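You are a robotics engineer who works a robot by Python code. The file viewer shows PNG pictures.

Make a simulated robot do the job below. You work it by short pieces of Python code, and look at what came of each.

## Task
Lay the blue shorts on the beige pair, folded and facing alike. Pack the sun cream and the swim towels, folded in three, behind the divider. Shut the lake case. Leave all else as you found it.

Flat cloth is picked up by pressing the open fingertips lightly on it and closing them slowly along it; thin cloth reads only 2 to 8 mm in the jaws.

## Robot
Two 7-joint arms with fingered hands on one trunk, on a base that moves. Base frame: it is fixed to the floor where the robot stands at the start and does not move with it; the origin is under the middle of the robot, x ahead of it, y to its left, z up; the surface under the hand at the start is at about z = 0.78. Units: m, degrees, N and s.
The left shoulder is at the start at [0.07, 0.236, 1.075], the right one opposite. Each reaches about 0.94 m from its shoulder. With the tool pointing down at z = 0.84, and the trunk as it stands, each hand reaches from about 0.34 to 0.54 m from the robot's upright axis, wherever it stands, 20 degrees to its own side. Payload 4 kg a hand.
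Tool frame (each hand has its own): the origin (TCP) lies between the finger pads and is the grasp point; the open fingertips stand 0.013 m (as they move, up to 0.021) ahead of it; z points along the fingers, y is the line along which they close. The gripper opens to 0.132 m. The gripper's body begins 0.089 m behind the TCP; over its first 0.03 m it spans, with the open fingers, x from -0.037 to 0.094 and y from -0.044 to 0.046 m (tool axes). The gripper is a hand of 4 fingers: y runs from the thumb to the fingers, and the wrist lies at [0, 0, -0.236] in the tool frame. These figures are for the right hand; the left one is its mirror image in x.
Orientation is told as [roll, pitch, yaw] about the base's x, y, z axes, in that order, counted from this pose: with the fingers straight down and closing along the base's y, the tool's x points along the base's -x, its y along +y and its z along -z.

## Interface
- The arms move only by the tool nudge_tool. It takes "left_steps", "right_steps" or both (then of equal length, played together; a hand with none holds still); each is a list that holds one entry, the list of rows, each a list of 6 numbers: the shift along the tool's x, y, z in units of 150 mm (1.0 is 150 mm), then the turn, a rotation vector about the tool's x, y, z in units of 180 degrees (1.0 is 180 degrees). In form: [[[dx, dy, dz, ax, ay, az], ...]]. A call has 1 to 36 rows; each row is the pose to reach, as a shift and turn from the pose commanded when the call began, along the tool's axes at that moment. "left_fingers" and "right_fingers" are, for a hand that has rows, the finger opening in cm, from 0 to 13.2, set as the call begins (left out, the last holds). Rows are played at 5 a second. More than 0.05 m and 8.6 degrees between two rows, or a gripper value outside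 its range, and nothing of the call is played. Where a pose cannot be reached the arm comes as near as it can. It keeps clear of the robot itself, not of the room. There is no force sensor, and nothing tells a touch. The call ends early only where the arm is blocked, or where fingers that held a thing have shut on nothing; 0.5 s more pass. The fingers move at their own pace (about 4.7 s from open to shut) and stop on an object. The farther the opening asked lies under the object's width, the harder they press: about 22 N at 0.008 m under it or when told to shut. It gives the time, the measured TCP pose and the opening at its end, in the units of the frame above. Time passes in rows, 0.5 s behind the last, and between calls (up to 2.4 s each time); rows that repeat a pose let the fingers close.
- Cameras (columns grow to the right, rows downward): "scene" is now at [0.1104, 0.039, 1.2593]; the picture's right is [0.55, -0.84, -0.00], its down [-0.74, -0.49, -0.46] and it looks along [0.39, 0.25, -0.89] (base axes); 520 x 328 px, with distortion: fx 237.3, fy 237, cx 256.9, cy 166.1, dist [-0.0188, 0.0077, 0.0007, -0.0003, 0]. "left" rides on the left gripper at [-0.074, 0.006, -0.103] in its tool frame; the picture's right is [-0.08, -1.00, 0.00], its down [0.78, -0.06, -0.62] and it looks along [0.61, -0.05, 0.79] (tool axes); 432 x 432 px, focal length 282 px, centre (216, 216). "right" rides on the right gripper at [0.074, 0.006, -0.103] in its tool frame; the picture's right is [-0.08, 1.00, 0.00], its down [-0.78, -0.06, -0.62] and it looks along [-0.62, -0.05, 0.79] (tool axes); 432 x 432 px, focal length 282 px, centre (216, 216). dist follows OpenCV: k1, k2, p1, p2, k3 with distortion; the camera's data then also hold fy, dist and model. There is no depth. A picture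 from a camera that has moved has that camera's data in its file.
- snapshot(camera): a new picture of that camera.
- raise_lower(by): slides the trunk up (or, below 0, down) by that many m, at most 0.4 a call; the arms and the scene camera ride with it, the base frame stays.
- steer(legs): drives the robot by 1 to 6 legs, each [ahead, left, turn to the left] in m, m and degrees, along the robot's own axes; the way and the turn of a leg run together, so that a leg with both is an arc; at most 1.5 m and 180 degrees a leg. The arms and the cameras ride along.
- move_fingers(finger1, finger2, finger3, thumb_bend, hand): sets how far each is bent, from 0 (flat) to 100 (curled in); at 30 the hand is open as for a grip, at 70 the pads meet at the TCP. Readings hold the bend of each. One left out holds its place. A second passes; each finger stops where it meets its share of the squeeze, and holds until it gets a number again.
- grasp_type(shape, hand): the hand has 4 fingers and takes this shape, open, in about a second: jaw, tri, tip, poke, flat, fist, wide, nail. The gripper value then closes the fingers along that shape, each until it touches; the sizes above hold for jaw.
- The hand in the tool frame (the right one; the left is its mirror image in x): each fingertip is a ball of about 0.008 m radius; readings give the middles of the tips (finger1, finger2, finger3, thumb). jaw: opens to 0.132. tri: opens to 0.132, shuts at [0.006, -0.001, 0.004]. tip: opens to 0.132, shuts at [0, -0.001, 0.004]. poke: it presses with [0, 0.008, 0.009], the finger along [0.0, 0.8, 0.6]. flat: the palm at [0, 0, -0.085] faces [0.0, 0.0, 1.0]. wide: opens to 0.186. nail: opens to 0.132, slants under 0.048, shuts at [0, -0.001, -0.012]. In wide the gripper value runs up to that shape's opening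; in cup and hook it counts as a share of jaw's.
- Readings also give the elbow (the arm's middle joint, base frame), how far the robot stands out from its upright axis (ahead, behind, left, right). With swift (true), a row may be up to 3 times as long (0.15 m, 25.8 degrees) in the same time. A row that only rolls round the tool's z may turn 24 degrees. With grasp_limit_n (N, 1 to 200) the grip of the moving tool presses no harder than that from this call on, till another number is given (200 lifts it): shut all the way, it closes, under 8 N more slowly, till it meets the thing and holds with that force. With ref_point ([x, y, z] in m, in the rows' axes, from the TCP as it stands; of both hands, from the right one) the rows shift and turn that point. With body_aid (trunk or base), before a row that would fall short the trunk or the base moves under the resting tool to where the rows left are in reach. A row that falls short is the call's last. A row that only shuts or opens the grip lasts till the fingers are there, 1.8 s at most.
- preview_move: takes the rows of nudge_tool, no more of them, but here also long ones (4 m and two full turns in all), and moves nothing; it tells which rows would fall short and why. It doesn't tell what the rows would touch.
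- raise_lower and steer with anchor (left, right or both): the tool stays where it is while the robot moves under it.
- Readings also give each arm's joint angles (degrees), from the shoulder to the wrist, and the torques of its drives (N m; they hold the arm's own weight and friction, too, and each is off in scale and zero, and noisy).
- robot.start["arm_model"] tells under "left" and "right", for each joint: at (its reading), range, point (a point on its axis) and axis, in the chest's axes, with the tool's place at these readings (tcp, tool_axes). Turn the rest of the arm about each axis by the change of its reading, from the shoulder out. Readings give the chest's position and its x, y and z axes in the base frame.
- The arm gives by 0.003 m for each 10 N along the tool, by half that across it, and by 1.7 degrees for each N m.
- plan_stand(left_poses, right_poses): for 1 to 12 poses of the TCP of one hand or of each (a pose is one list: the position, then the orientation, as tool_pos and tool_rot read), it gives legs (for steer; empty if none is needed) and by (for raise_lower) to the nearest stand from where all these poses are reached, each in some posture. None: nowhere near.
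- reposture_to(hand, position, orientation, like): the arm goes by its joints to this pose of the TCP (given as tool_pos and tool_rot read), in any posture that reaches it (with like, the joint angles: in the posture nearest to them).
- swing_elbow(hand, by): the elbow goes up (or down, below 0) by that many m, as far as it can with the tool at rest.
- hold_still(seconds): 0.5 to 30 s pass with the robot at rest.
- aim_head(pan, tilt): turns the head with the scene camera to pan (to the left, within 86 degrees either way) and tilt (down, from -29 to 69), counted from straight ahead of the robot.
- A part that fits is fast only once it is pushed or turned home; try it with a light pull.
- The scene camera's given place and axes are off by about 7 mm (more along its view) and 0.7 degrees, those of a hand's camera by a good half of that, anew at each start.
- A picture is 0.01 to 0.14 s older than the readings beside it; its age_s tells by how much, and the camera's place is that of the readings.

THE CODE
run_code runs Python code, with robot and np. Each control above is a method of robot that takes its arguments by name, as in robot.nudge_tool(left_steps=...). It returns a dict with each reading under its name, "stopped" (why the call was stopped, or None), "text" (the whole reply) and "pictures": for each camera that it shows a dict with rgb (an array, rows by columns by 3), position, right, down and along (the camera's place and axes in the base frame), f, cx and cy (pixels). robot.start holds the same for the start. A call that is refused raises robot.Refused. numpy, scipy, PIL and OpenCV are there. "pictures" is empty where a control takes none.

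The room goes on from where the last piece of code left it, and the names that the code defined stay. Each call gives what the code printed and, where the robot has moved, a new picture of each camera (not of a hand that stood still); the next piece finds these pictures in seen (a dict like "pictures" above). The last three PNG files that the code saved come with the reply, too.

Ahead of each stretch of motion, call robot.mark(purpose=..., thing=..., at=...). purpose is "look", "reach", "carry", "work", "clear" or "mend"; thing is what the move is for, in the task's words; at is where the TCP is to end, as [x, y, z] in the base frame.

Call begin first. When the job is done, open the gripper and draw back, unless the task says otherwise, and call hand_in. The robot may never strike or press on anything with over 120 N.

Request:
begin()

```text
The code runs in /workdir/runs/start0.
clock: 0.0
left_tool_pos: [0.4013, 0.3893, 0.9453]
left_tool_rot: [0.3, 0.4, 0.2]
left_width: 0.1318
left_shape: jaw
left_bend: [30.0, 30.0, 30.0, 30.0]
left_fingertips: [[-0.0231, 0.0738, 0.0054], [-0.0006, 0.0738, 0.0046], [0.0232, 0.0738, 0.005], [0.0, -0.0757, 0.0043]]
left_joint angles: [-6.4, 131.3, 15.1, 122.6, -70.1, 36.8, -132.6]
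left_joint torques: [9.23, 10.59, 6.22, -5.32, -0.1, -0.23, 0.13]
left_elbow: [0.1259, 0.4911, 1.306]
right_tool_pos: [0.5611, -0.0013, 1.0081]
right_tool_rot: [0.3, 0.1, -0.3]
right_width: 0.1319
right_shape: jaw
right_bend: [30.0, 30.0, 30.0, 30.0]
right_fingertips: [[0.0227, 0.0742, 0.0047], [0.0001, 0.0742, 0.005], [-0.0228, 0.0743, 0.0047], [0.0001, -0.0747, 0.0041]]
right_joint angles: [137.4, -1.8, -125.2, 73.8, -70.2, 55.1, 70.5]
right_joint torques: [15.34, 6.21, 4.5, -9.9, -0.03, -0.06, 0.11]
right_elbow: [0.318, -0.199, 1.3182]
trunk travel left (down, up): [-0.555, 0.385]
robot x, y, heading: [-0.0016, 0.0009, 0.0]
stands out: [0.61, 0.29, 0.58, 0.3]
chest position: [0.0034, 0.0017, 1.0751]
chest axes: [[1.0, 0.0, -0.003], [0.0, 1.0, -0.0016], [0.003, 0.0016, 1.0]]
head pan, tilt: [33.1, 62.4]
at 0 s; pictures: scene, right, left
```

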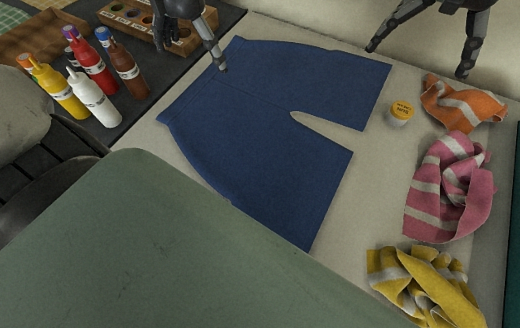

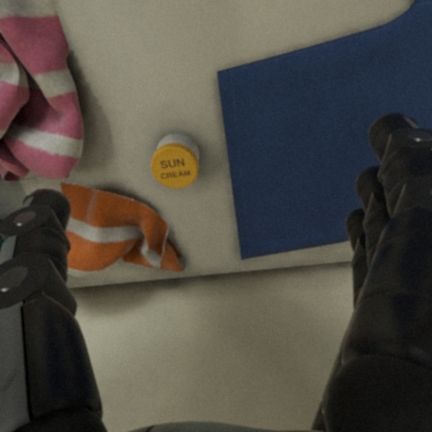

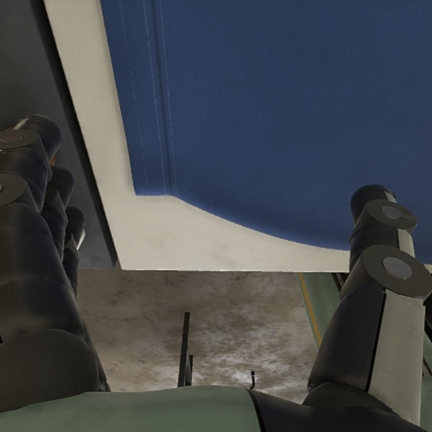

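```python
import numpy as np, json
from PIL import Image
for k,v in robot.start.items():
    if k!='pictures': print(k, v)
for c,p in robot.start['pictures'].items():
    print(c,{k:v for k,v in p.items() if k!='rgb'})
def save(p,name,scale=2):
    im=Image.fromarray(p['rgb']); im=im.resize((im.width*scale,im.height*scale),Image.LANCZOS); im.save(name)
P0=robot.start['pictures']
save(P0['scene'],'s0.png',3)
robot.mark(purpose='look',thing='lake case',at=[0.5611,-0.0013,1.0081])
r=robot.aim_head(pan=-35,tilt=50)
print(r['text'])
P1=r['pictures']
save(P1['scene'],'s1.png',3)
```

```text
stopped None
text clock: 0.0
left_tool_pos: [0.4013, 0.3893, 0.9453]
left_tool_rot: [0.3, 0.4, 0.2]
left_width: 0.1318
left_shape: jaw
left_bend: [30.0, 30.0, 30.0, 30.0]
left_fingertips: [[-0.0231, 0.0738, 0.0054], [-0.0006, 0.0738, 0.0046], [0.0232, 0.0738, 0.005], [0.0, -0.0757, 0.0043]]
left_joint angles: [-6.4, 131.3, 15.1, 122.6, -70.1, 36.8, -132.6]
left_joint torques: [9.23, 10.59, 6.22, -5.32, -0.1, -0.23, 0.13]
left_elbow: [0.1259, 0.4911, 1.306]
right_tool_pos: [0.5611, -0.0013, 1.0081]
right_tool_rot: [0.3, 0.1, -0.3]
right_width: 0.1319
right_shape: jaw
right_bend: [30.0, 30.0, 30.0, 30.0]
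right_fingertips: [[0.0227, 0.0742, 0.0047], [0.0001, 0.0742, 0.005], [-0.0228, 0.0743, 0.0047], [0.0001, -0.0747, 0.0041]]
right_joint angles: [137.4, -1.8, -125.2, 73.8, -70.2, 55.1, 70.5]
right_joint torques: [15.34, 6.21, 4.5, -9.9, -0.03, -0.06, 0.11]
right_elbow: [0.318, -0.199, 1.3182]
trunk travel left (down, up): [-0.555, 0.385]
robot x, y, heading: [-0.0016, 0.0009, 0.0]
stands out: [0.61, 0.29, 0.58, 0.3]
chest position: [0.0034, 0.0017, 1.0751]
chest axes: [[1.0, 0.0, -0.003], [0.0, 1.0, -0.0016], [0.003, 0.0016, 1.0]]
head pan, tilt: [33.1, 62.4]
clock 0.0
left_tool_pos [0.4013, 0.3893, 0.9453]
left_tool_rot [0.3, 0.4, 0.2]
left_width 0.1318
left_shape jaw
left_bend [30.0, 30.0, 30.0, 30.0]
left_fingertips [[-0.0231, 0.0738, 0.0054], [-0.0006, 0.0738, 0.0046], [0.0232, 0.0738, 0.005], [0.0, -0.0757, 0.0043]]
left_joint angles [-6.4, 131.3, 15.1, 122.6, -70.1, 36.8, -132.6]
left_joint torques [9.23, 10.59, 6.22, -5.32, -0.1, -0.23, 0.13]
left_elbow [0.1259, 0.4911, 1.306]
right_tool_pos [0.5611, -0.0013, 1.0081]
right_tool_rot [0.3, 0.1, -0.3]
right_width 0.1319
right_shape jaw
right_bend [30.0, 30.0, 30.0, 30.0]
right_fingertips [[0.0227, 0.0742, 0.0047], [0.0001, 0.0742, 0.005], [-0.0228, 0.0743, 0.0047], [0.0001, -0.0747, 0.0041]]
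right_joint angles [137.4, -1.8, -125.2, 73.8, -70.2, 55.1, 70.5]
right_joint torques [15.34, 6.21, 4.5, -9.9, -0.03, -0.06, 0.11]
right_elbow [0.318, -0.199, 1.3182]
trunk travel left (down, up) [-0.555, 0.385]
robot x, y, heading [-0.0016, 0.0009, 0.0]
stands out [0.61, 0.29, 0.58, 0.3]
chest position [0.0034, 0.0017, 1.0751]
chest axes [[1.0, 0.0, -0.003], [0.0, 1.0, -0.0016], [0.003, 0.0016, 1.0]]
head pan, tilt [33.1, 62.4]
arm_model {'left': {'at': [-6.38, 131.34, 15.12, 122.62, -70.07, 36.76, -132.57], 'range': [[-66.0, 170.0], [-23.0, 147.0], [-147.0, 147.0], [2.0, 144.0], [-84.0, 84.0], [-115.0, 115.0], [-172.0, 172.0]], 'point': [[0.0668, 0.1605, 0.0007], [0.0668, 0.2338, 0.0009], [0.0742, 0.3119, 0.0694], [0.1224, 0.4888, 0.2322], [0.3615, 0.3517, 0.173], [0.3959, 0.3841, 0.1104], [0.3959, 0.3846, 0.0554]], 'axis': [[0.0, -1.0, -0.0016], [0.9941, 0.0002, -0.1082], [-0.0714, -0.7497, -0.6579], [0.181, 0.6389, -0.7477], [-0.589, -0.5384, -0.6027], [-0.6787, 0.7344, 0.0073], [0.0011, -0.0089, 1.0]], 'slides': [False, False, False, False, False, False, False], 'tcp': [0.3957, 0.3862, -0.126], 'tool_axes': [[-1.0, -0.003, 0.001], [-0.003, 1.0, 0.0089], [-0.0011, 0.0089, -1.0]]}, 'right': {'at': [137.37, -1.77, -125.16, 73.79, -70.23, 55.13, 70.54], 'range': [[-66.0, 170.0], [-23.0, 147.0], [-147.0, 147.0], [2.0, 144.0], [-84.0, 84.0], [-115.0, 115.0], [-172.0, 172.0]], 'point': [[0.0668, -0.164, 0.0002], [0.0668, -0.2373, 0.0001], [0.1371, -0.2342, 0.0769], [0.3139, -0.2013, 0.2435], [0.4932, 0.0148, 0.2177], [0.554, -0.0066, 0.173], [0.5543, -0.0061, 0.118]], 'axis': [[0.0, -1.0, -0.0016], [0.7378, 0.0011, -0.6751], [0.6747, 0.0298, 0.7375], [-0.6152, 0.5747, 0.5397], [0.5341, -0.1997, 0.8215], [0.3377, 0.9412, 0.0093], [0.0049, 0.0081, -1.0]], 'slides': [False, False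, False, False, False, False, False], 'tcp': [0.5552, -0.0046, -0.0634], 'tool_axes': [[-1.0, 0.0048, -0.0049], [0.0048, 1.0, 0.0081], [0.0049, 0.0081, -1.0]]}}
scene {'position': array([0.1104, 0.039 , 1.2593]), 'right': array([ 5.467e-01, -8.373e-01, -3.000e-04]), 'down': array([-0.7432, -0.4851, -0.4609]), 'along': array([ 0.3858,  0.2522, -0.8875]), 'f': 237.3, 'cx': 256.9, 'cy': 166.1, 'fy': 237.0, 'dist': array([-0.0188,  0.0077,  0.0007, -0.0003,  0.    ]), 'model': 'radial', 'age_s': 0.018}
right {'position': array([0.4869, 0.005 , 1.1114]), 'right': array([0.0813, 0.9967, 0.0052]), 'down': array([ 0.7846, -0.0671,  0.6164]), 'along': array([ 0.6147, -0.0459, -0.7874]), 'f': 282.2, 'cx': 216.0, 'cy': 216.0, 'age_s': 0.031}
left {'position': array([0.4758, 0.3951, 1.0482]), 'right': array([ 0.0816, -0.9966, -0.0062]), 'down': array([-0.7808, -0.0678,  0.621 ]), 'along': array([-0.6194, -0.0459, -0.7837]), 'f': 282.2, 'cx': 216.0, 'cy': 216.0, 'age_s': 0.031}
clock: 1.8
left_tool_pos: [0.4016, 0.3898, 0.9452]
left_tool_rot: [0.3, 0.5, 0.2]
left_width: 0.1318
left_shape: jaw
left_bend: [30.0, 30.0, 30.0, 30.0]
left_fingertips: [[-0.0231, 0.0738, 0.0054], [-0.0006, 0.0738, 0.0046], [0.0232, 0.0738, 0.005], [0.0, -0.0757, 0.0043]]
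left_joint angles: [-6.4, 131.3, 15.1, 122.5, -70.1, 36.8, -132.7]
left_joint torques: [9.35, 10.54, 6.11, -5.53, -0.11, -0.22, 0.12]
left_elbow: [0.1271, 0.491, 1.3059]
right_tool_pos: [0.5607, -0.0012, 1.0084]
right_tool_rot: [0.2, 0.1, -0.3]
right_width: 0.1319
right_shape: jaw
right_bend: [30.0, 30.0, 30.0, 30.0]
right_fingertips: [[0.0227, 0.0742, 0.0047], [0.0001, 0.0742, 0.005], [-0.0228, 0.0743, 0.0047], [0.0001, -0.0747, 0.0041]]
right_joint angles: [137.4, -1.9, -125.2, 73.7, -70.3, 55.3, 70.5]
right_joint torques: [15.04, 5.29, 5.03, -10.18, -0.11, -0.06, 0.07]
right_elbow: [0.318, -0.199, 1.3182]
trunk travel left (down, up): [-0.555, 0.385]
robot x, y, heading: [-0.0016, 0.0009, 0.0]
stands out: [0.61, 0.29, 0.58, 0.3]
chest position: [0.0035, 0.0016, 1.0751]
chest axes: [[1.0, 0.0, -0.003], [0.0, 1.0, -0.0016], [0.003, 0.0016, 1.0]]
head pan, tilt: [-35.1, 50.0]
Traceback (most recent call last):
  File "code1", line 15, in <module>
    save(P1['scene'],'s1.png',3)
         ~~^^^^^^^^^
KeyError: 'scene'
at 2 s; pictures: scene, s0.png
```

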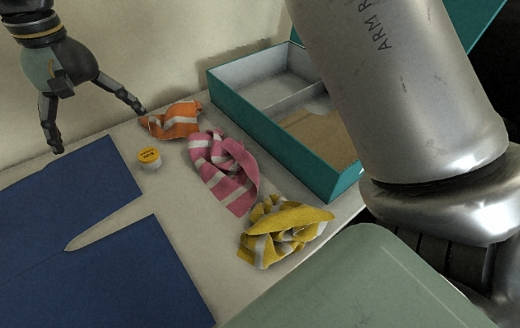

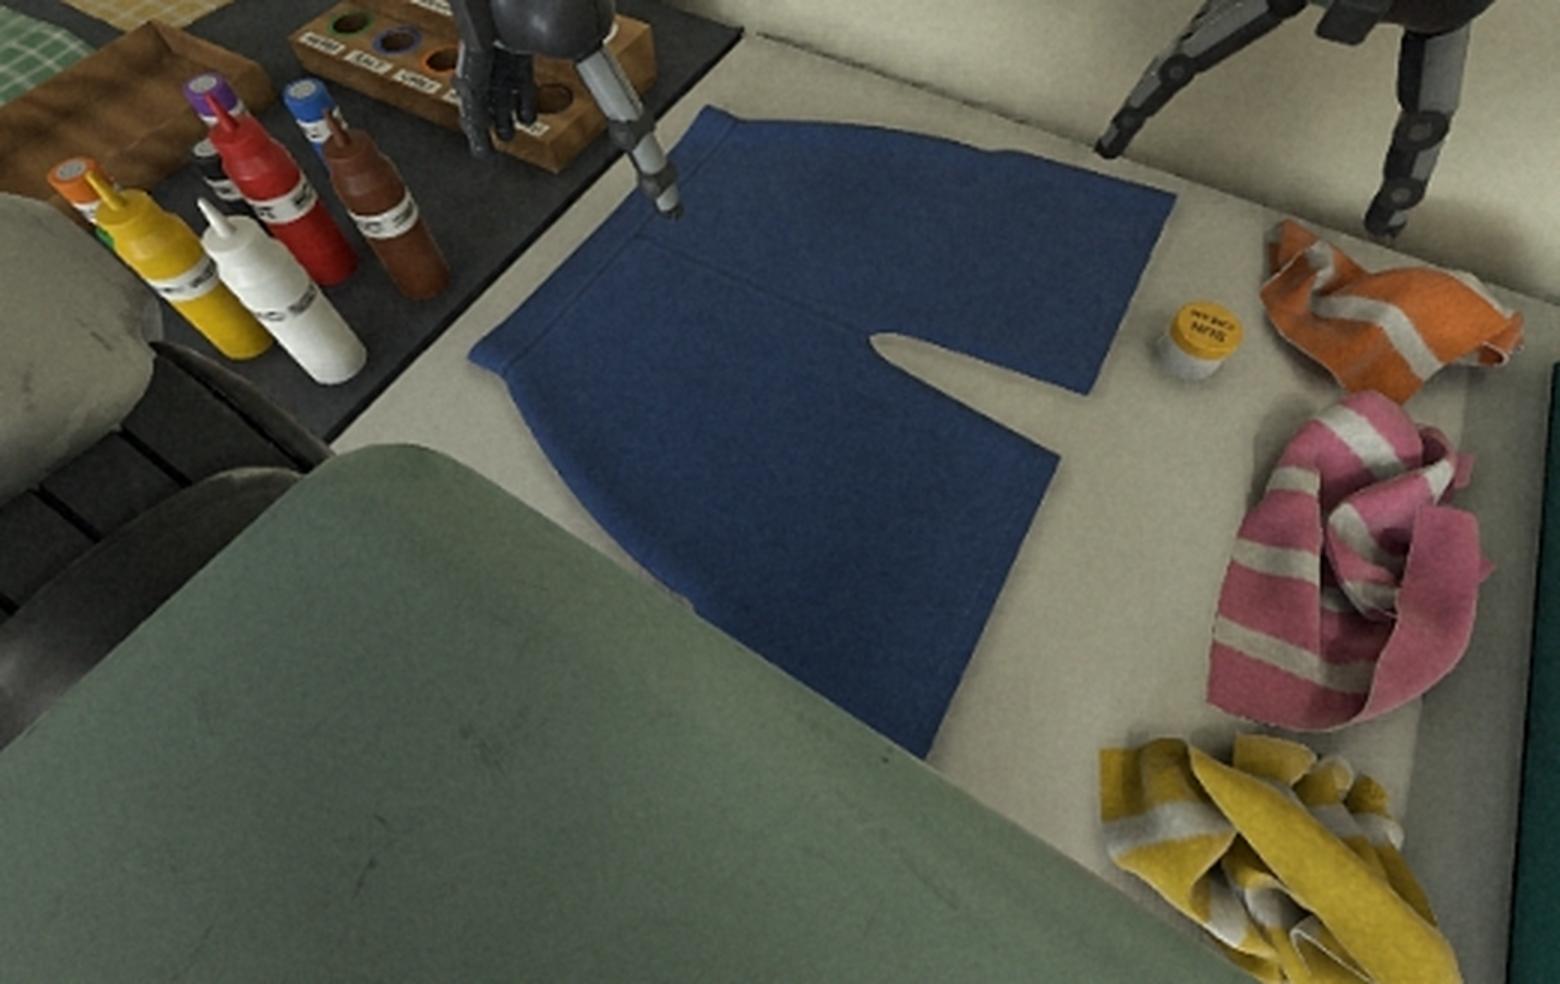

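```python
P1=seen['scene']
print({k:v for k,v in P1.items() if k!='rgb'})
save(P1,'s1.png',3)
save(P0['right'],'r0.png',3)
```

```text
{'position': array([ 0.1211, -0.0453,  1.2755]), 'right': array([-0.5747, -0.8183,  0.003 ]), 'down': array([-0.6293,  0.4396, -0.6409]), 'along': array([ 0.5232, -0.3703, -0.7676]), 'f': 237.3, 'cx': 256.9, 'cy': 166.1, 'fy': 237.0, 'dist': array([-0.0188,  0.0077,  0.0007, -0.0003,  0.    ]), 'model': 'radial', 'age_s': 0.039}
at 2 s; pictures: s1.png, r0.png
```

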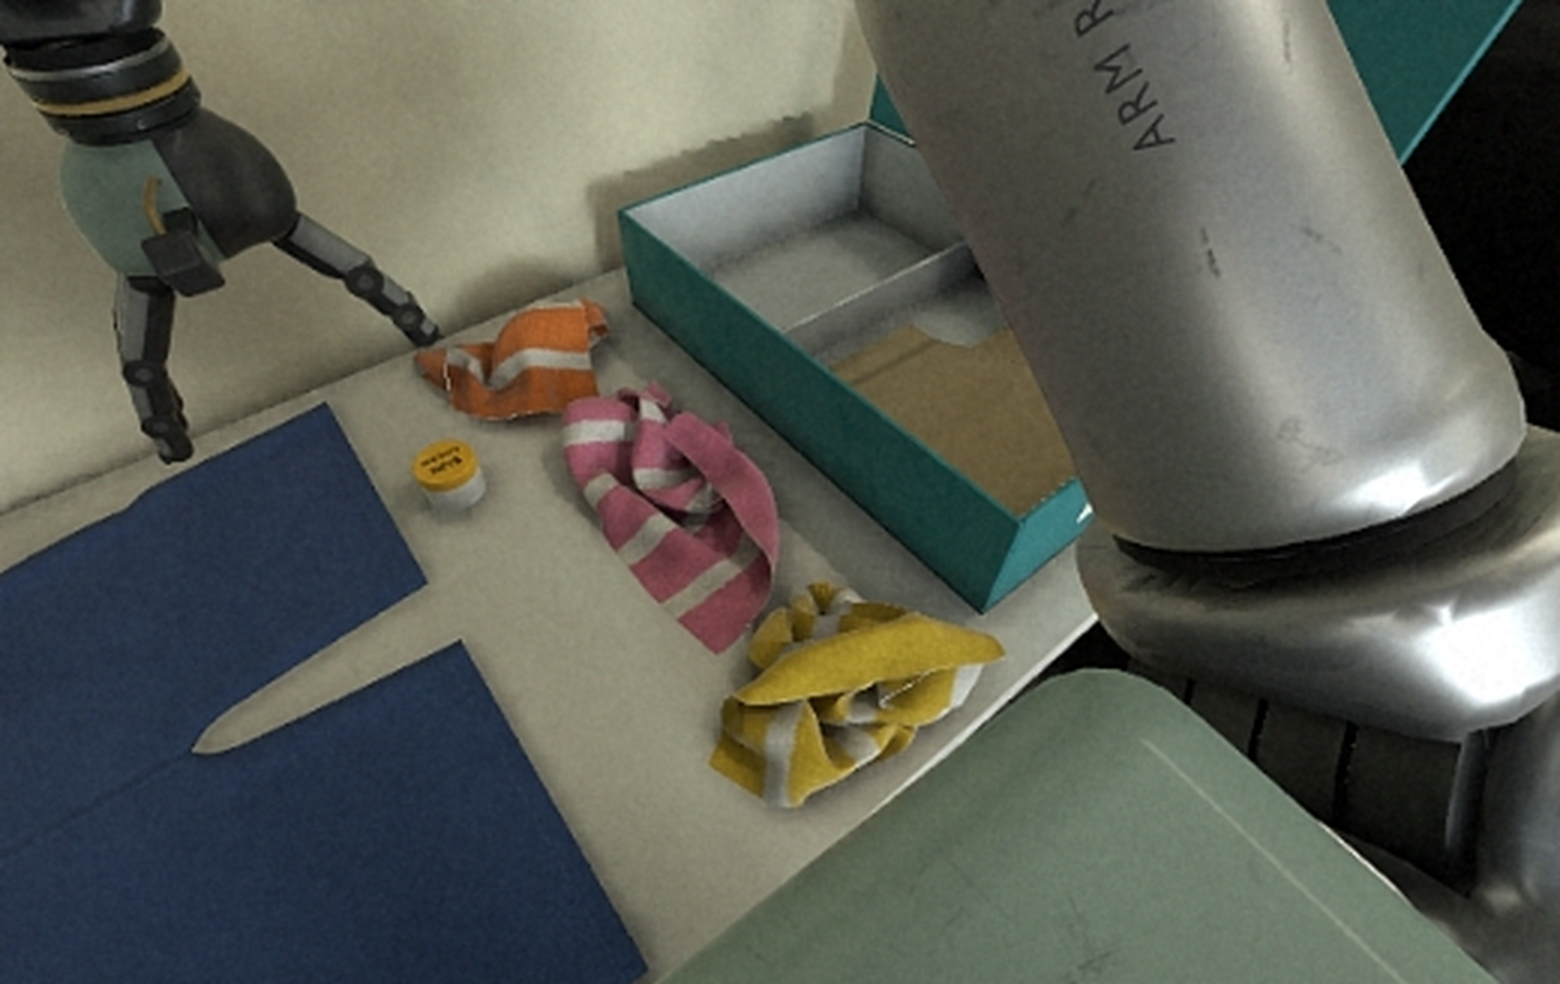

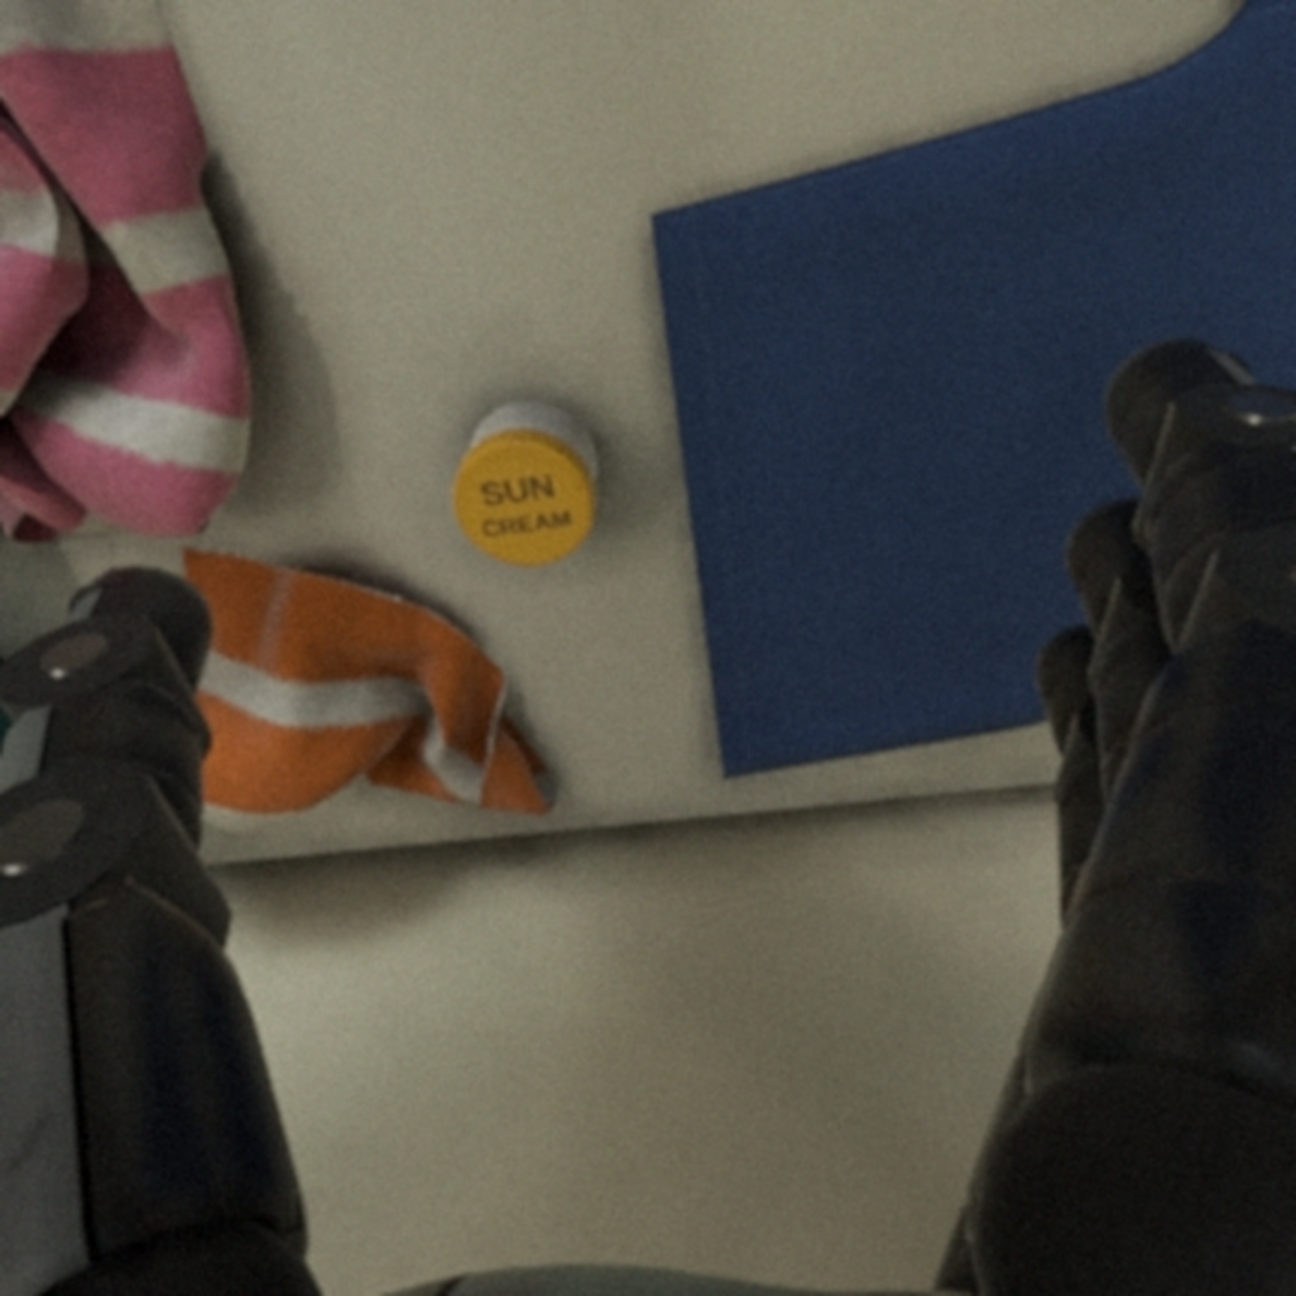

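```python
import cv2
from scipy.spatial.transform import Rotation as Rot
ZT=0.78
def camR(p): return np.array([p['right'],p['down'],p['along']],float)
def camK(p): return np.array([[p['f'],0,p['cx']],[0,p.get('fy',p['f']),p['cy']],[0,0,1.]])
def camD(p): return np.array(p.get('dist',np.zeros(5)),float)
def ray(p,u,v):
    xy=cv2.undistortPoints(np.array([[[u,v]]],float),camK(p),camD(p))[0,0]
    d=camR(p).T@np.array([xy[0],xy[1],1.]); return np.array(p['position'],float),d/np.linalg.norm(d)
def hit(p,u,v,z=None,s=1):
    z=ZT if z is None else z
    if s!=1: u=(u+0.5)/s-0.5; v=(v+0.5)/s-0.5
    o,d=ray(p,u,v); return o+d*(z-o[2])/d[2]
def proj(p,X):
    X=np.atleast_2d(np.array(X,float)); c=(X-np.array(p['position']))@camR(p).T
    x=c[:,0]/c[:,2]; y=c[:,1]/c[:,2]; k=camD(p); r2=x*x+y*y
    f=1+k[0]*r2+k[1]*r2*r2+k[4]*r2**3
    xd=x*f+2*k[2]*x*y+k[3]*(r2+2*x*x); yd=y*f+k[2]*(r2+2*y*y)+2*k[3]*x*y
    K=camK(p); out=np.stack([K[0,0]*xd+K[0,2],K[1,1]*yd+K[1,2]],1)
    out[(c[:,2]<=0.01)|(r2>3.5)]=-1e4
    return out
def tri(obs):
    A=np.zeros((3,3)); b=np.zeros(3); L=[]
    for ob in obs:
        p,u,v=ob[:3]; s=ob[3] if len(ob)>3 else 1
        o,d=ray(p,(u+.5)/s-.5,(v+.5)/s-.5); M=np.eye(3)-np.outer(d,d); A+=M; b+=M@o; L.append((o,M))
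    X=np.linalg.solve(A,b); return X,[float(np.linalg.norm(M@(X-o))) for o,M in L]
def ortho(p,name=None,xr=(0.15,0.85),yr=(-0.75,0.6),z=None,res=0.001,grid=0.05,gain=1.0):
    z=ZT if z is None else z
    xs=np.arange(xr[1],xr[0],-res); ys=np.arange(yr[1],yr[0],-res)
    Y,X=np.meshgrid(ys,xs); uv=proj(p,np.stack([X.ravel(),Y.ravel(),np.full(X.size,z)],1)).astype(np.float32)
    im=cv2.remap(p['rgb'],uv[:,0].reshape(X.shape),uv[:,1].reshape(X.shape),cv2.INTER_CUBIC)
    im=np.clip(im.astype(float)*gain,0,255).astype(np.uint8)
    if grid:
        ov=im.copy()
        for x in np.arange(np.ceil(xr[0]/grid)*grid,xr[1],grid):
            r=int(round((xr[1]-x)/res)); cv2.line(ov,(0,r),(im.shape[1],r),(255,255,255),1)
        for y in np.arange(np.ceil(yr[0]/grid)*grid,yr[1],grid):
            c=int(round((yr[1]-y)/res)); cv2.line(ov,(c,0),(c,im.shape[0]),(255,255,255),1)
        im=cv2.addWeighted(ov,0.25,im,0.75,0)
        for x in np.arange(np.ceil(xr[0]/grid)*grid,xr[1],grid):
            r=int(round((xr[1]-x)/res)); cv2.putText(im,'%.2f'%x,(2,r-2),cv2.FONT_HERSHEY_SIMPLEX,0.4,(255,255,0),1)
        for y in np.arange(np.ceil(yr[0]/grid)*grid,yr[1],grid):
            c=int(round((yr[1]-y)/res)); cv2.putText(im,'%.2f'%y,(c-15,12),cv2.FONT_HERSHEY_SIMPLEX,0.38,(255,255,0),1)
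    if name: Image.fromarray(im).save(name)
    return im
ortho(P0['scene'],'o0.png',gain=1.3); ortho(P1,'o1.png',gain=1.3)
a=ortho(P0['right'],gain=1.3); b=ortho(P0['left'],gain=1.3)
a[:,:400]=b[:,:400]; Image.fromarray(a).save('o2.png')
print('far hem outer',tri([(P0['scene'],1176,195,3),(P1,327,403,3),(P0['right'],724,777,3)]))
print('far hem inner',tri([(P0['scene'],1088,395,3),(P1,427,582,3),(P0['right'],652,215,3)]))
print('waist near',tri([(P0['scene'],468,355,3),(P0['left'],135,195,1)]))
print('cream top',tri([(P0['scene'],1207,328,3),(P1,444,463,3),(P0['right'],524,502,3)]))
```

```text
far hem outer (array([0.89683998, 0.02328263, 0.7287836 ]), [0.0018768383704466447, 0.0018876043391813733, 0.0011366740363859655])
far hem inner (array([0.55344981, 0.00441936, 0.7710298 ]), [0.005138002499225662, 0.003949859020241833, 0.0020823089190477174])
waist near (array([0.29161236, 0.47000345, 0.78289644]), [0.004038196433957901, 0.0040381964339578505])
cream top (array([ 0.64948232, -0.05364403,  0.79928621]), [0.006196504474781955, 0.0022596234910558697, 0.004529097094428464])
at 2 s; pictures: o0.png, o1.png, o2.png
```

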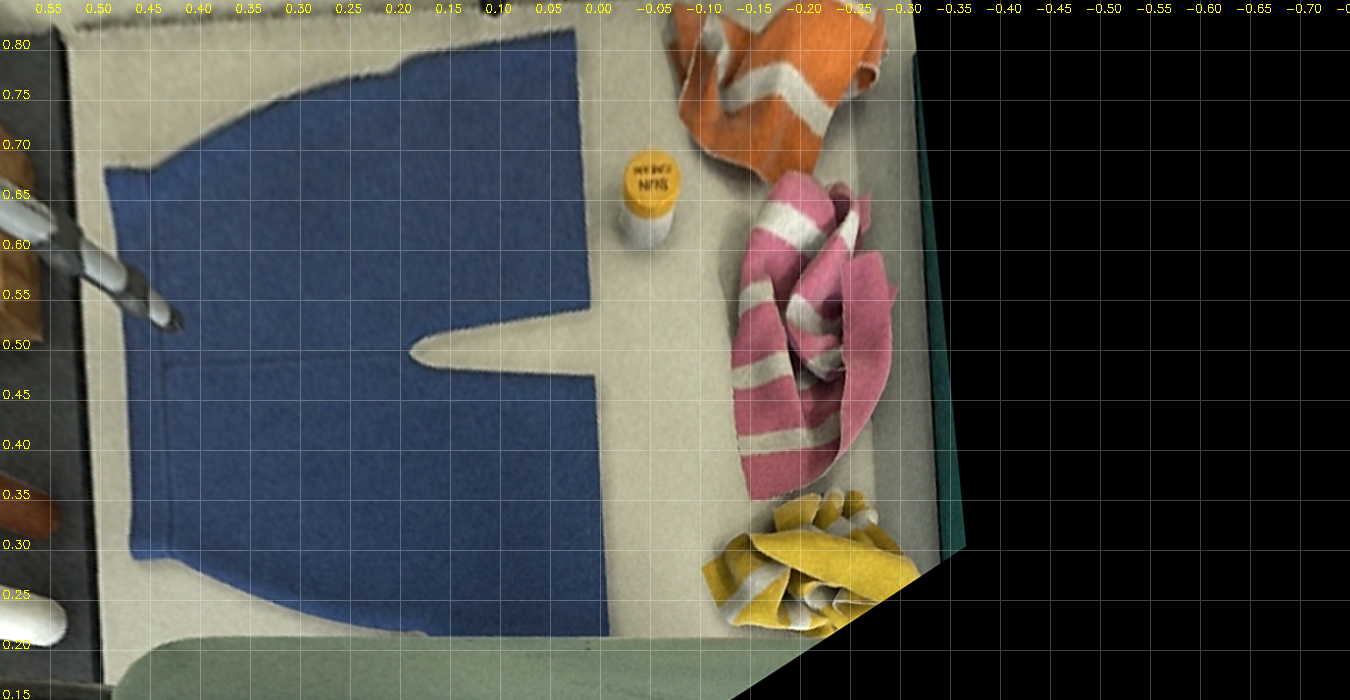

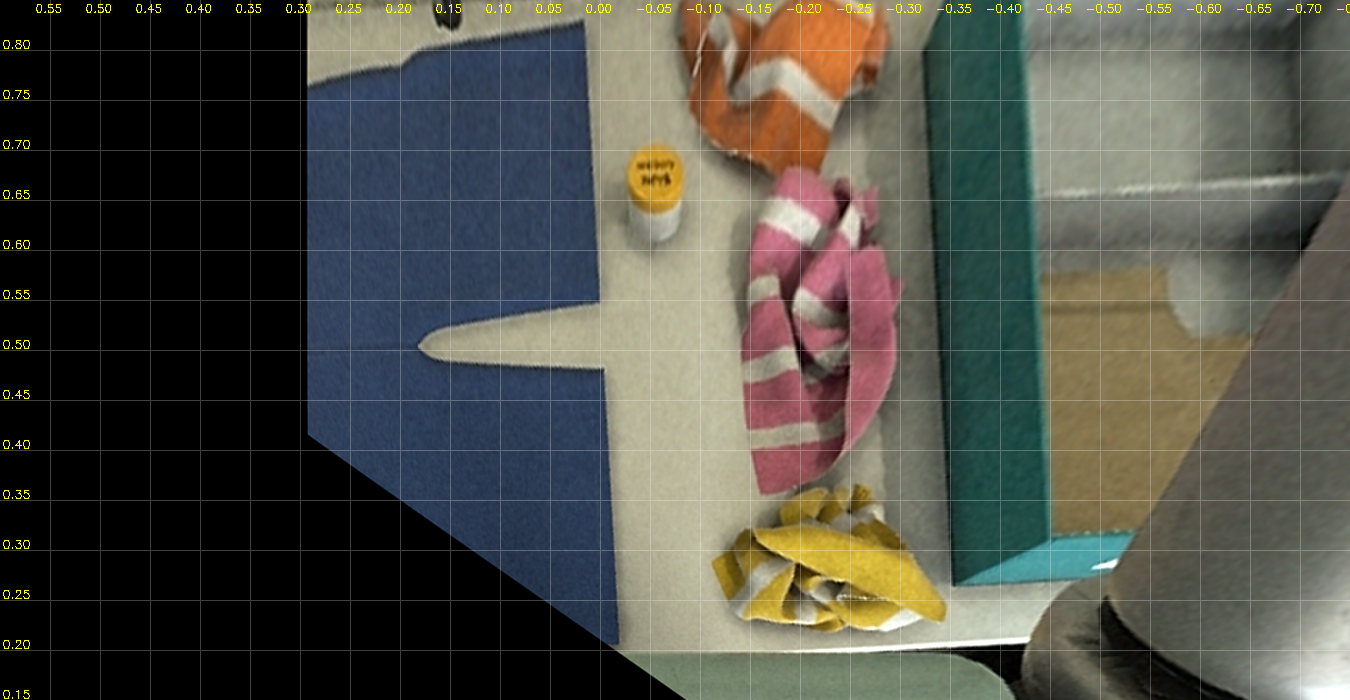

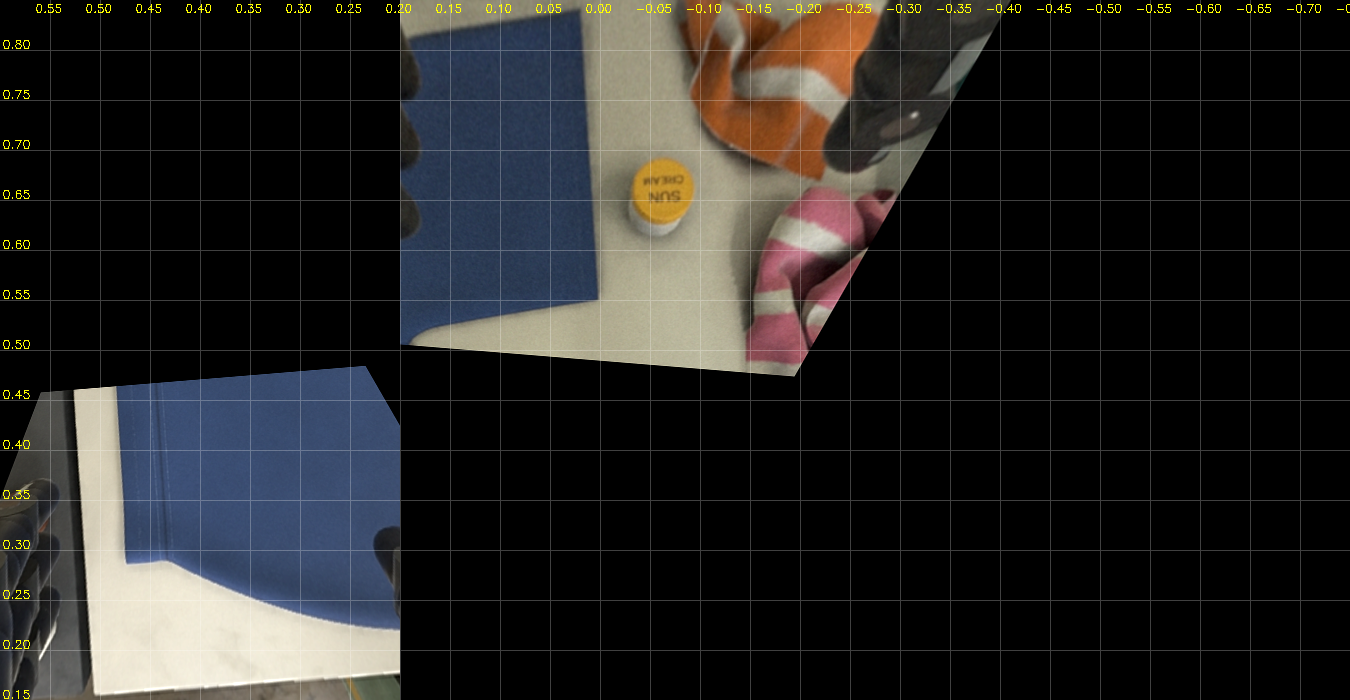

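```python
robot.mark(purpose='look',thing='lake case and swim towels',at=[0.5611,-0.0013,1.0081])
def snap(c='scene'):
    r=robot.snapshot(camera=c); return r['pictures'][c]
robot.aim_head(pan=-70,tilt=15); PA=snap(); save(PA,'sa.png',2)
robot.aim_head(pan=0,tilt=15); PB=snap(); save(PB,'sb.png',2)
robot.aim_head(pan=65,tilt=25); PC=snap(); save(PC,'sc.png',2)
```

```text
at 7 s; pictures: scene, sa.png, sb.png, sc.png
```

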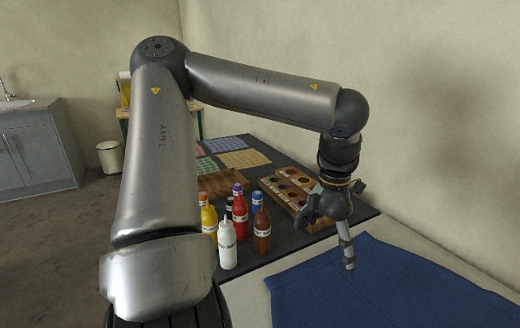

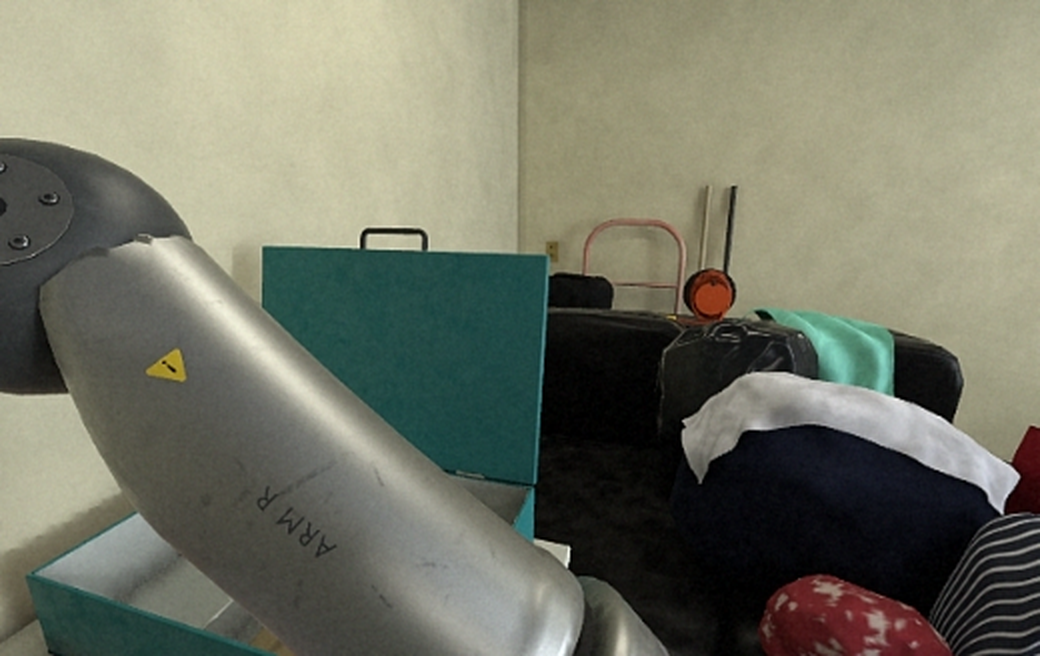

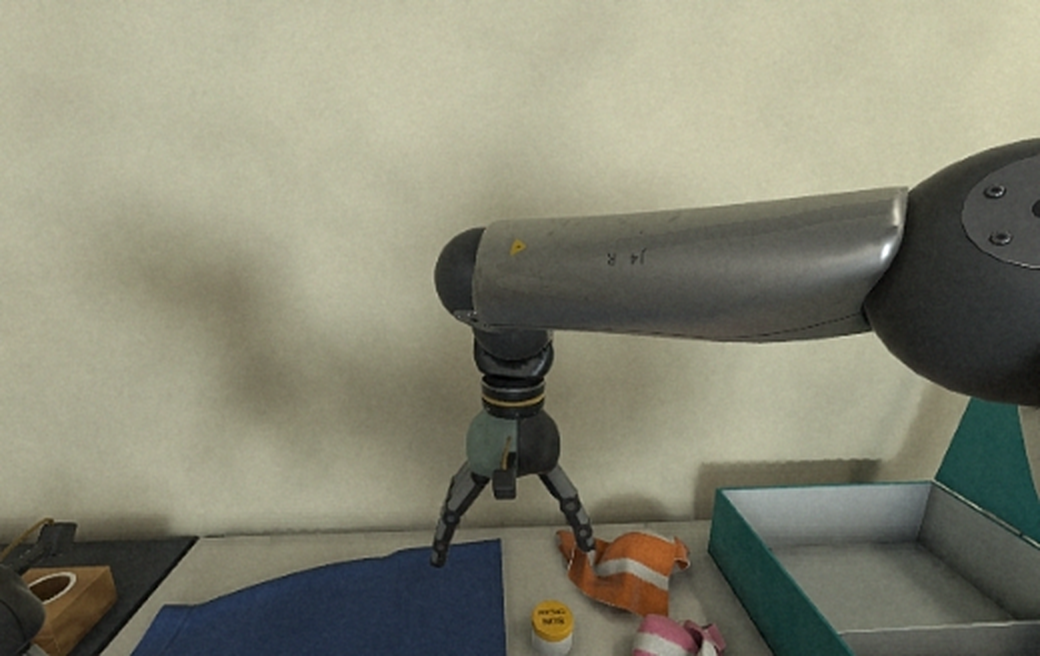

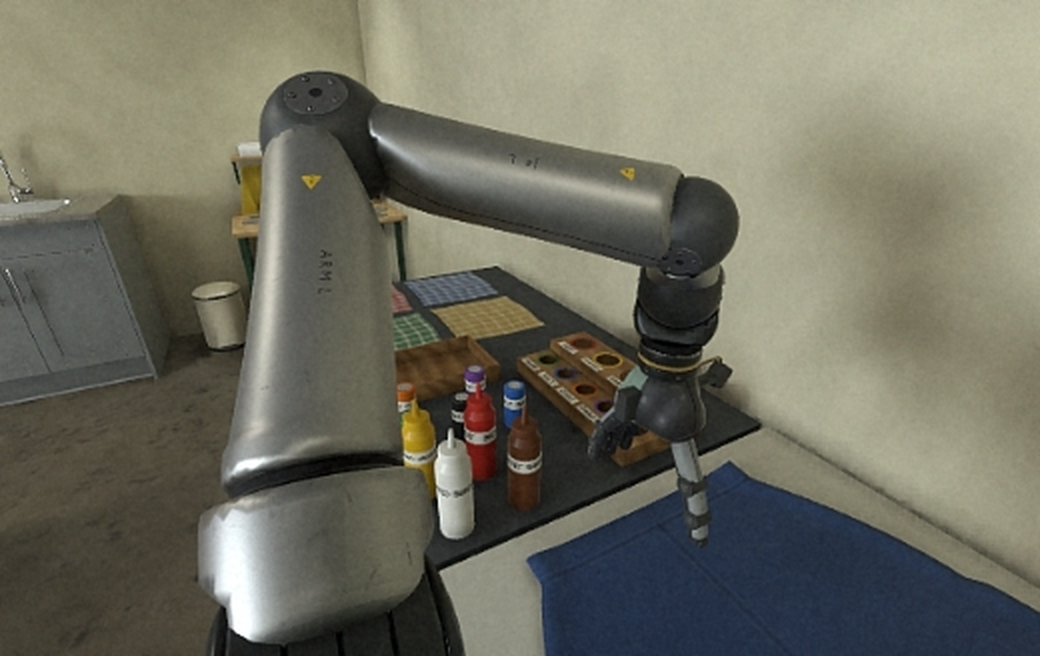

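```python
AM=robot.start['arm_model']
def fk(h,q,full=False):
    m=AM[h]; R=np.eye(3); t=np.zeros(3); pts=[]; axs=[]
    for i in range(7):
        a=np.array(m['axis'][i]); a=a/np.linalg.norm(a); p=np.array(m['point'][i])
        pts.append(R@p+t); axs.append(R@a)
        Ri=Rot.from_rotvec(a*np.radians(q[i]-m['at'][i])).as_matrix()
        t=R@(p-Ri@p)+t; R=R@Ri
    P=R@np.array(m['tcp'])+t; Rt=R@np.array(m['tool_axes']).T
    return (P,Rt,np.array(pts),np.array(axs)) if full else (P,Rt)
R0=np.diag([-1.,1,-1])
def rpy2R(rpy): return Rot.from_euler('xyz',rpy,degrees=True).as_matrix()@R0
def R2rpy(R): return Rot.from_matrix(R@R0.T).as_euler('xyz',degrees=True)
for h in ['left','right']:
    P,R,pts,axs=fk(h,[0,0,0,2,0,0,0],True); print(h,P.round(3),R.round(2),pts.round(3),axs.round(2),sep='\n')
    print(R2rpy(fk(h,AM[h]['at'])[1]))
print([m for m in dir(robot) if not m.startswith('_')])
```

```text
left
[ 0.09   0.235 -0.942]
[[-0.    1.    0.04]
 [ 1.    0.    0.  ]
 [ 0.    0.04 -1.  ]]
[[ 0.067  0.16   0.001]
 [ 0.067  0.234  0.001]
 [ 0.067  0.234 -0.103]
 [ 0.099  0.234 -0.346]
 [ 0.078  0.235 -0.627]
 [ 0.081  0.235 -0.706]
 [ 0.084  0.235 -0.761]]
[[ 0.   -1.   -0.  ]
 [ 1.    0.    0.  ]
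 [-0.   -0.    1.  ]
 [ 0.   -1.   -0.  ]
 [ 1.    0.    0.04]
 [ 0.   -1.   -0.  ]
 [-0.04 -0.    1.  ]]
[0.51001121 0.05939298 0.17216046]
right
[ 0.09  -0.236 -0.943]
[[-0.    1.    0.04]
 [ 1.   -0.    0.  ]
 [ 0.    0.04 -1.  ]]
[[ 0.067 -0.164  0.   ]
 [ 0.067 -0.237  0.   ]
 [ 0.067 -0.237 -0.104]
 [ 0.099 -0.237 -0.347]
 [ 0.078 -0.236 -0.628]
 [ 0.081 -0.236 -0.707]
 [ 0.083 -0.236 -0.762]]
[[ 0.   -1.   -0.  ]
 [-1.    0.   -0.  ]
 [ 0.    0.   -1.  ]
 [-0.   -1.   -0.  ]
 [-1.    0.   -0.04]
 [-0.   -1.   -0.  ]
 [ 0.04  0.   -1.  ]]
[ 0.46475405 -0.27962088 -0.27614555]
['Refused', 'start']
at 7 s; pictures: none, as the robot has not moved
```

```python
from scipy.optimize import least_squares
LIM=np.array(AM['left']['range'])
def ik(h,P,R,q0,chest=(0.0035,0.0016,1.0751),yaw=0,margin=3,w=0.0002):
    Rz=Rot.from_euler('z',yaw,degrees=True).as_matrix()
    Pc=Rz.T@(np.array(P)-np.array(chest)); Rc=Rz.T@R
    q0=np.clip(np.array(q0,float),LIM[:,0]+margin+.1,LIM[:,1]-margin-.1)
    def f(q):
        p,r=fk(h,q); return np.r_[(p-Pc)*10,Rot.from_matrix(r@Rc.T).as_rotvec()*2,(q-q0)*w]
    s=least_squares(f,q0,bounds=(LIM[:,0]+margin,LIM[:,1]-margin),max_nfev=60,x_scale=50)
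    return s.x,np.linalg.norm(s.fun[:3])/10,np.degrees(np.linalg.norm(s.fun[3:6])/2)
import time
rng=np.random.default_rng(0)
def ik_any(h,P,R,n=6,**k):
    best=None
    for i in range(n):
        q,e,a=ik(h,P,R,rng.uniform(LIM[:,0],LIM[:,1])*0.8,**k)
        if best is None or e+a*.005<best[1]+best[2]*.005: best=(q,e,a)
        if e<0.001 and a<0.5: break
    return best
t=time.time()
for cz in [1.075,1.2,1.3,1.4]:
    out=[]
    for x in [0.2,0.25,0.3,0.4,0.5,0.6,0.7,0.75,0.8]:
        q,e,a=ik_any('right',[x,-0.05,0.79],rpy2R([0,0,0]),n=4,chest=(0,0,cz))
        out.append((x,round(e*1000),round(a)))
    print(cz,out)
print(time.time()-t)
```

```text
1.075 [(0.2, 22, 8), (0.25, 9, 3), (0.3, 0, 0), (0.4, 35, 13), (0.5, 0, 0), (0.6, 37, 10), (0.7, 1, 1), (0.75, 15, 7), (0.8, 21, 7)]
1.2 [(0.2, 0, 0), (0.25, 0, 0), (0.3, 0, 0), (0.4, 0, 0), (0.5, 0, 0), (0.6, 0, 0), (0.7, 4, 2), (0.75, 9, 3), (0.8, 35, 14)]
1.3 [(0.2, 0, 0), (0.25, 0, 0), (0.3, 0, 0), (0.4, 0, 0), (0.5, 0, 0), (0.6, 0, 0), (0.7, 3, 1), (0.75, 24, 7), (0.8, 48, 13)]
1.4 [(0.2, 0, 0), (0.25, 0, 0), (0.3, 0, 0), (0.4, 0, 0), (0.5, 0, 0), (0.6, 0, 0), (0.7, 26, 7), (0.75, 50, 13), (0.8, 77, 18)]
7.375360488891602
at 7 s; pictures: none, as the robot has not moved
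```

```python
save(P0['left'],'l0.png',3)
for u,v in [(300,272),(320,340),(335,300),(187,312),(120,269),(350,271)]:
    print(u,v,[hit(P0['left'],u,v,z).round(3) for z in (0,0.25,0.78)])
print('case near-left bottom',hit(P1,982,612,s=3),'far-left bottom',hit(P1,632,305,s=3), hit(PB,708,552,s=2))
for z in (0.86,0.87,0.88,0.89,0.9):
    print(z,'nl top',hit(P1,1020,521,z,3).round(3),'fl top',hit(P1,619,211,z,3).round(3),'fr top',hit(P1,868,122,z,3).round(3),hit(PB,937,481,z,2).round(3),'nr',hit(PA,534,486,z,2).round(3))
```

```text
300 272 [array([-0.711, -0.168,  0.   ]), array([-0.428, -0.034,  0.25 ]), array([0.172, 0.251, 0.78 ])]
320 340 [array([-1.429, -0.51 ,  0.   ]), array([-0.975, -0.294,  0.25 ]), array([-0.012,  0.164,  0.78 ])]
335 300 [array([-0.949, -0.452,  0.   ]), array([-0.609, -0.25 ,  0.25 ]), array([0.111, 0.178, 0.78 ])]
187 312 [array([-1.162,  0.456,  0.   ]), array([-0.771,  0.442,  0.25 ]), array([0.057, 0.411, 0.78 ])]
120 269 [array([-0.775,  0.837,  0.   ]), array([-0.477,  0.732,  0.25 ]), array([0.156, 0.508, 0.78 ])]
350 271 [array([-0.678, -0.443,  0.   ]), array([-0.403, -0.243,  0.25 ]), array([0.181, 0.181, 0.78 ])]
case near-left bottom [ 0.26555108 -0.35497172  0.78      ] far-left bottom [ 0.79724951 -0.32108413  0.78      ] [ 0.8124429 -0.319442   0.78     ]
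0.86 nl top [ 0.281 -0.385  0.86 ] fl top [ 0.861 -0.351  0.86 ] fr top [ 0.885 -0.746  0.86 ] [ 0.894 -0.754  0.86 ] nr [ 0.305 -0.793  0.86 ]
0.87 nl top [ 0.277 -0.377  0.87 ] fl top [ 0.843 -0.344  0.87 ] fr top [ 0.866 -0.729  0.87 ] [ 0.878 -0.738  0.87 ] nr [ 0.3   -0.778  0.87 ]
0.88 nl top [ 0.274 -0.369  0.88 ] fl top [ 0.825 -0.336  0.88 ] fr top [ 0.848 -0.712  0.88 ] [ 0.863 -0.722  0.88 ] nr [ 0.296 -0.763  0.88 ]
0.89 nl top [ 0.27  -0.361  0.89 ] fl top [ 0.808 -0.329  0.89 ] fr top [ 0.83  -0.695  0.89 ] [ 0.847 -0.706  0.89 ] nr [ 0.291 -0.749  0.89 ]
0.9 nl top [ 0.266 -0.352  0.9  ] fl top [ 0.79  -0.322  0.9  ] fr top [ 0.811 -0.678  0.9  ] [ 0.832 -0.69   0.9  ] nr [ 0.287 -0.734  0.9  ]
at 7 s; pictures: l0.png
```

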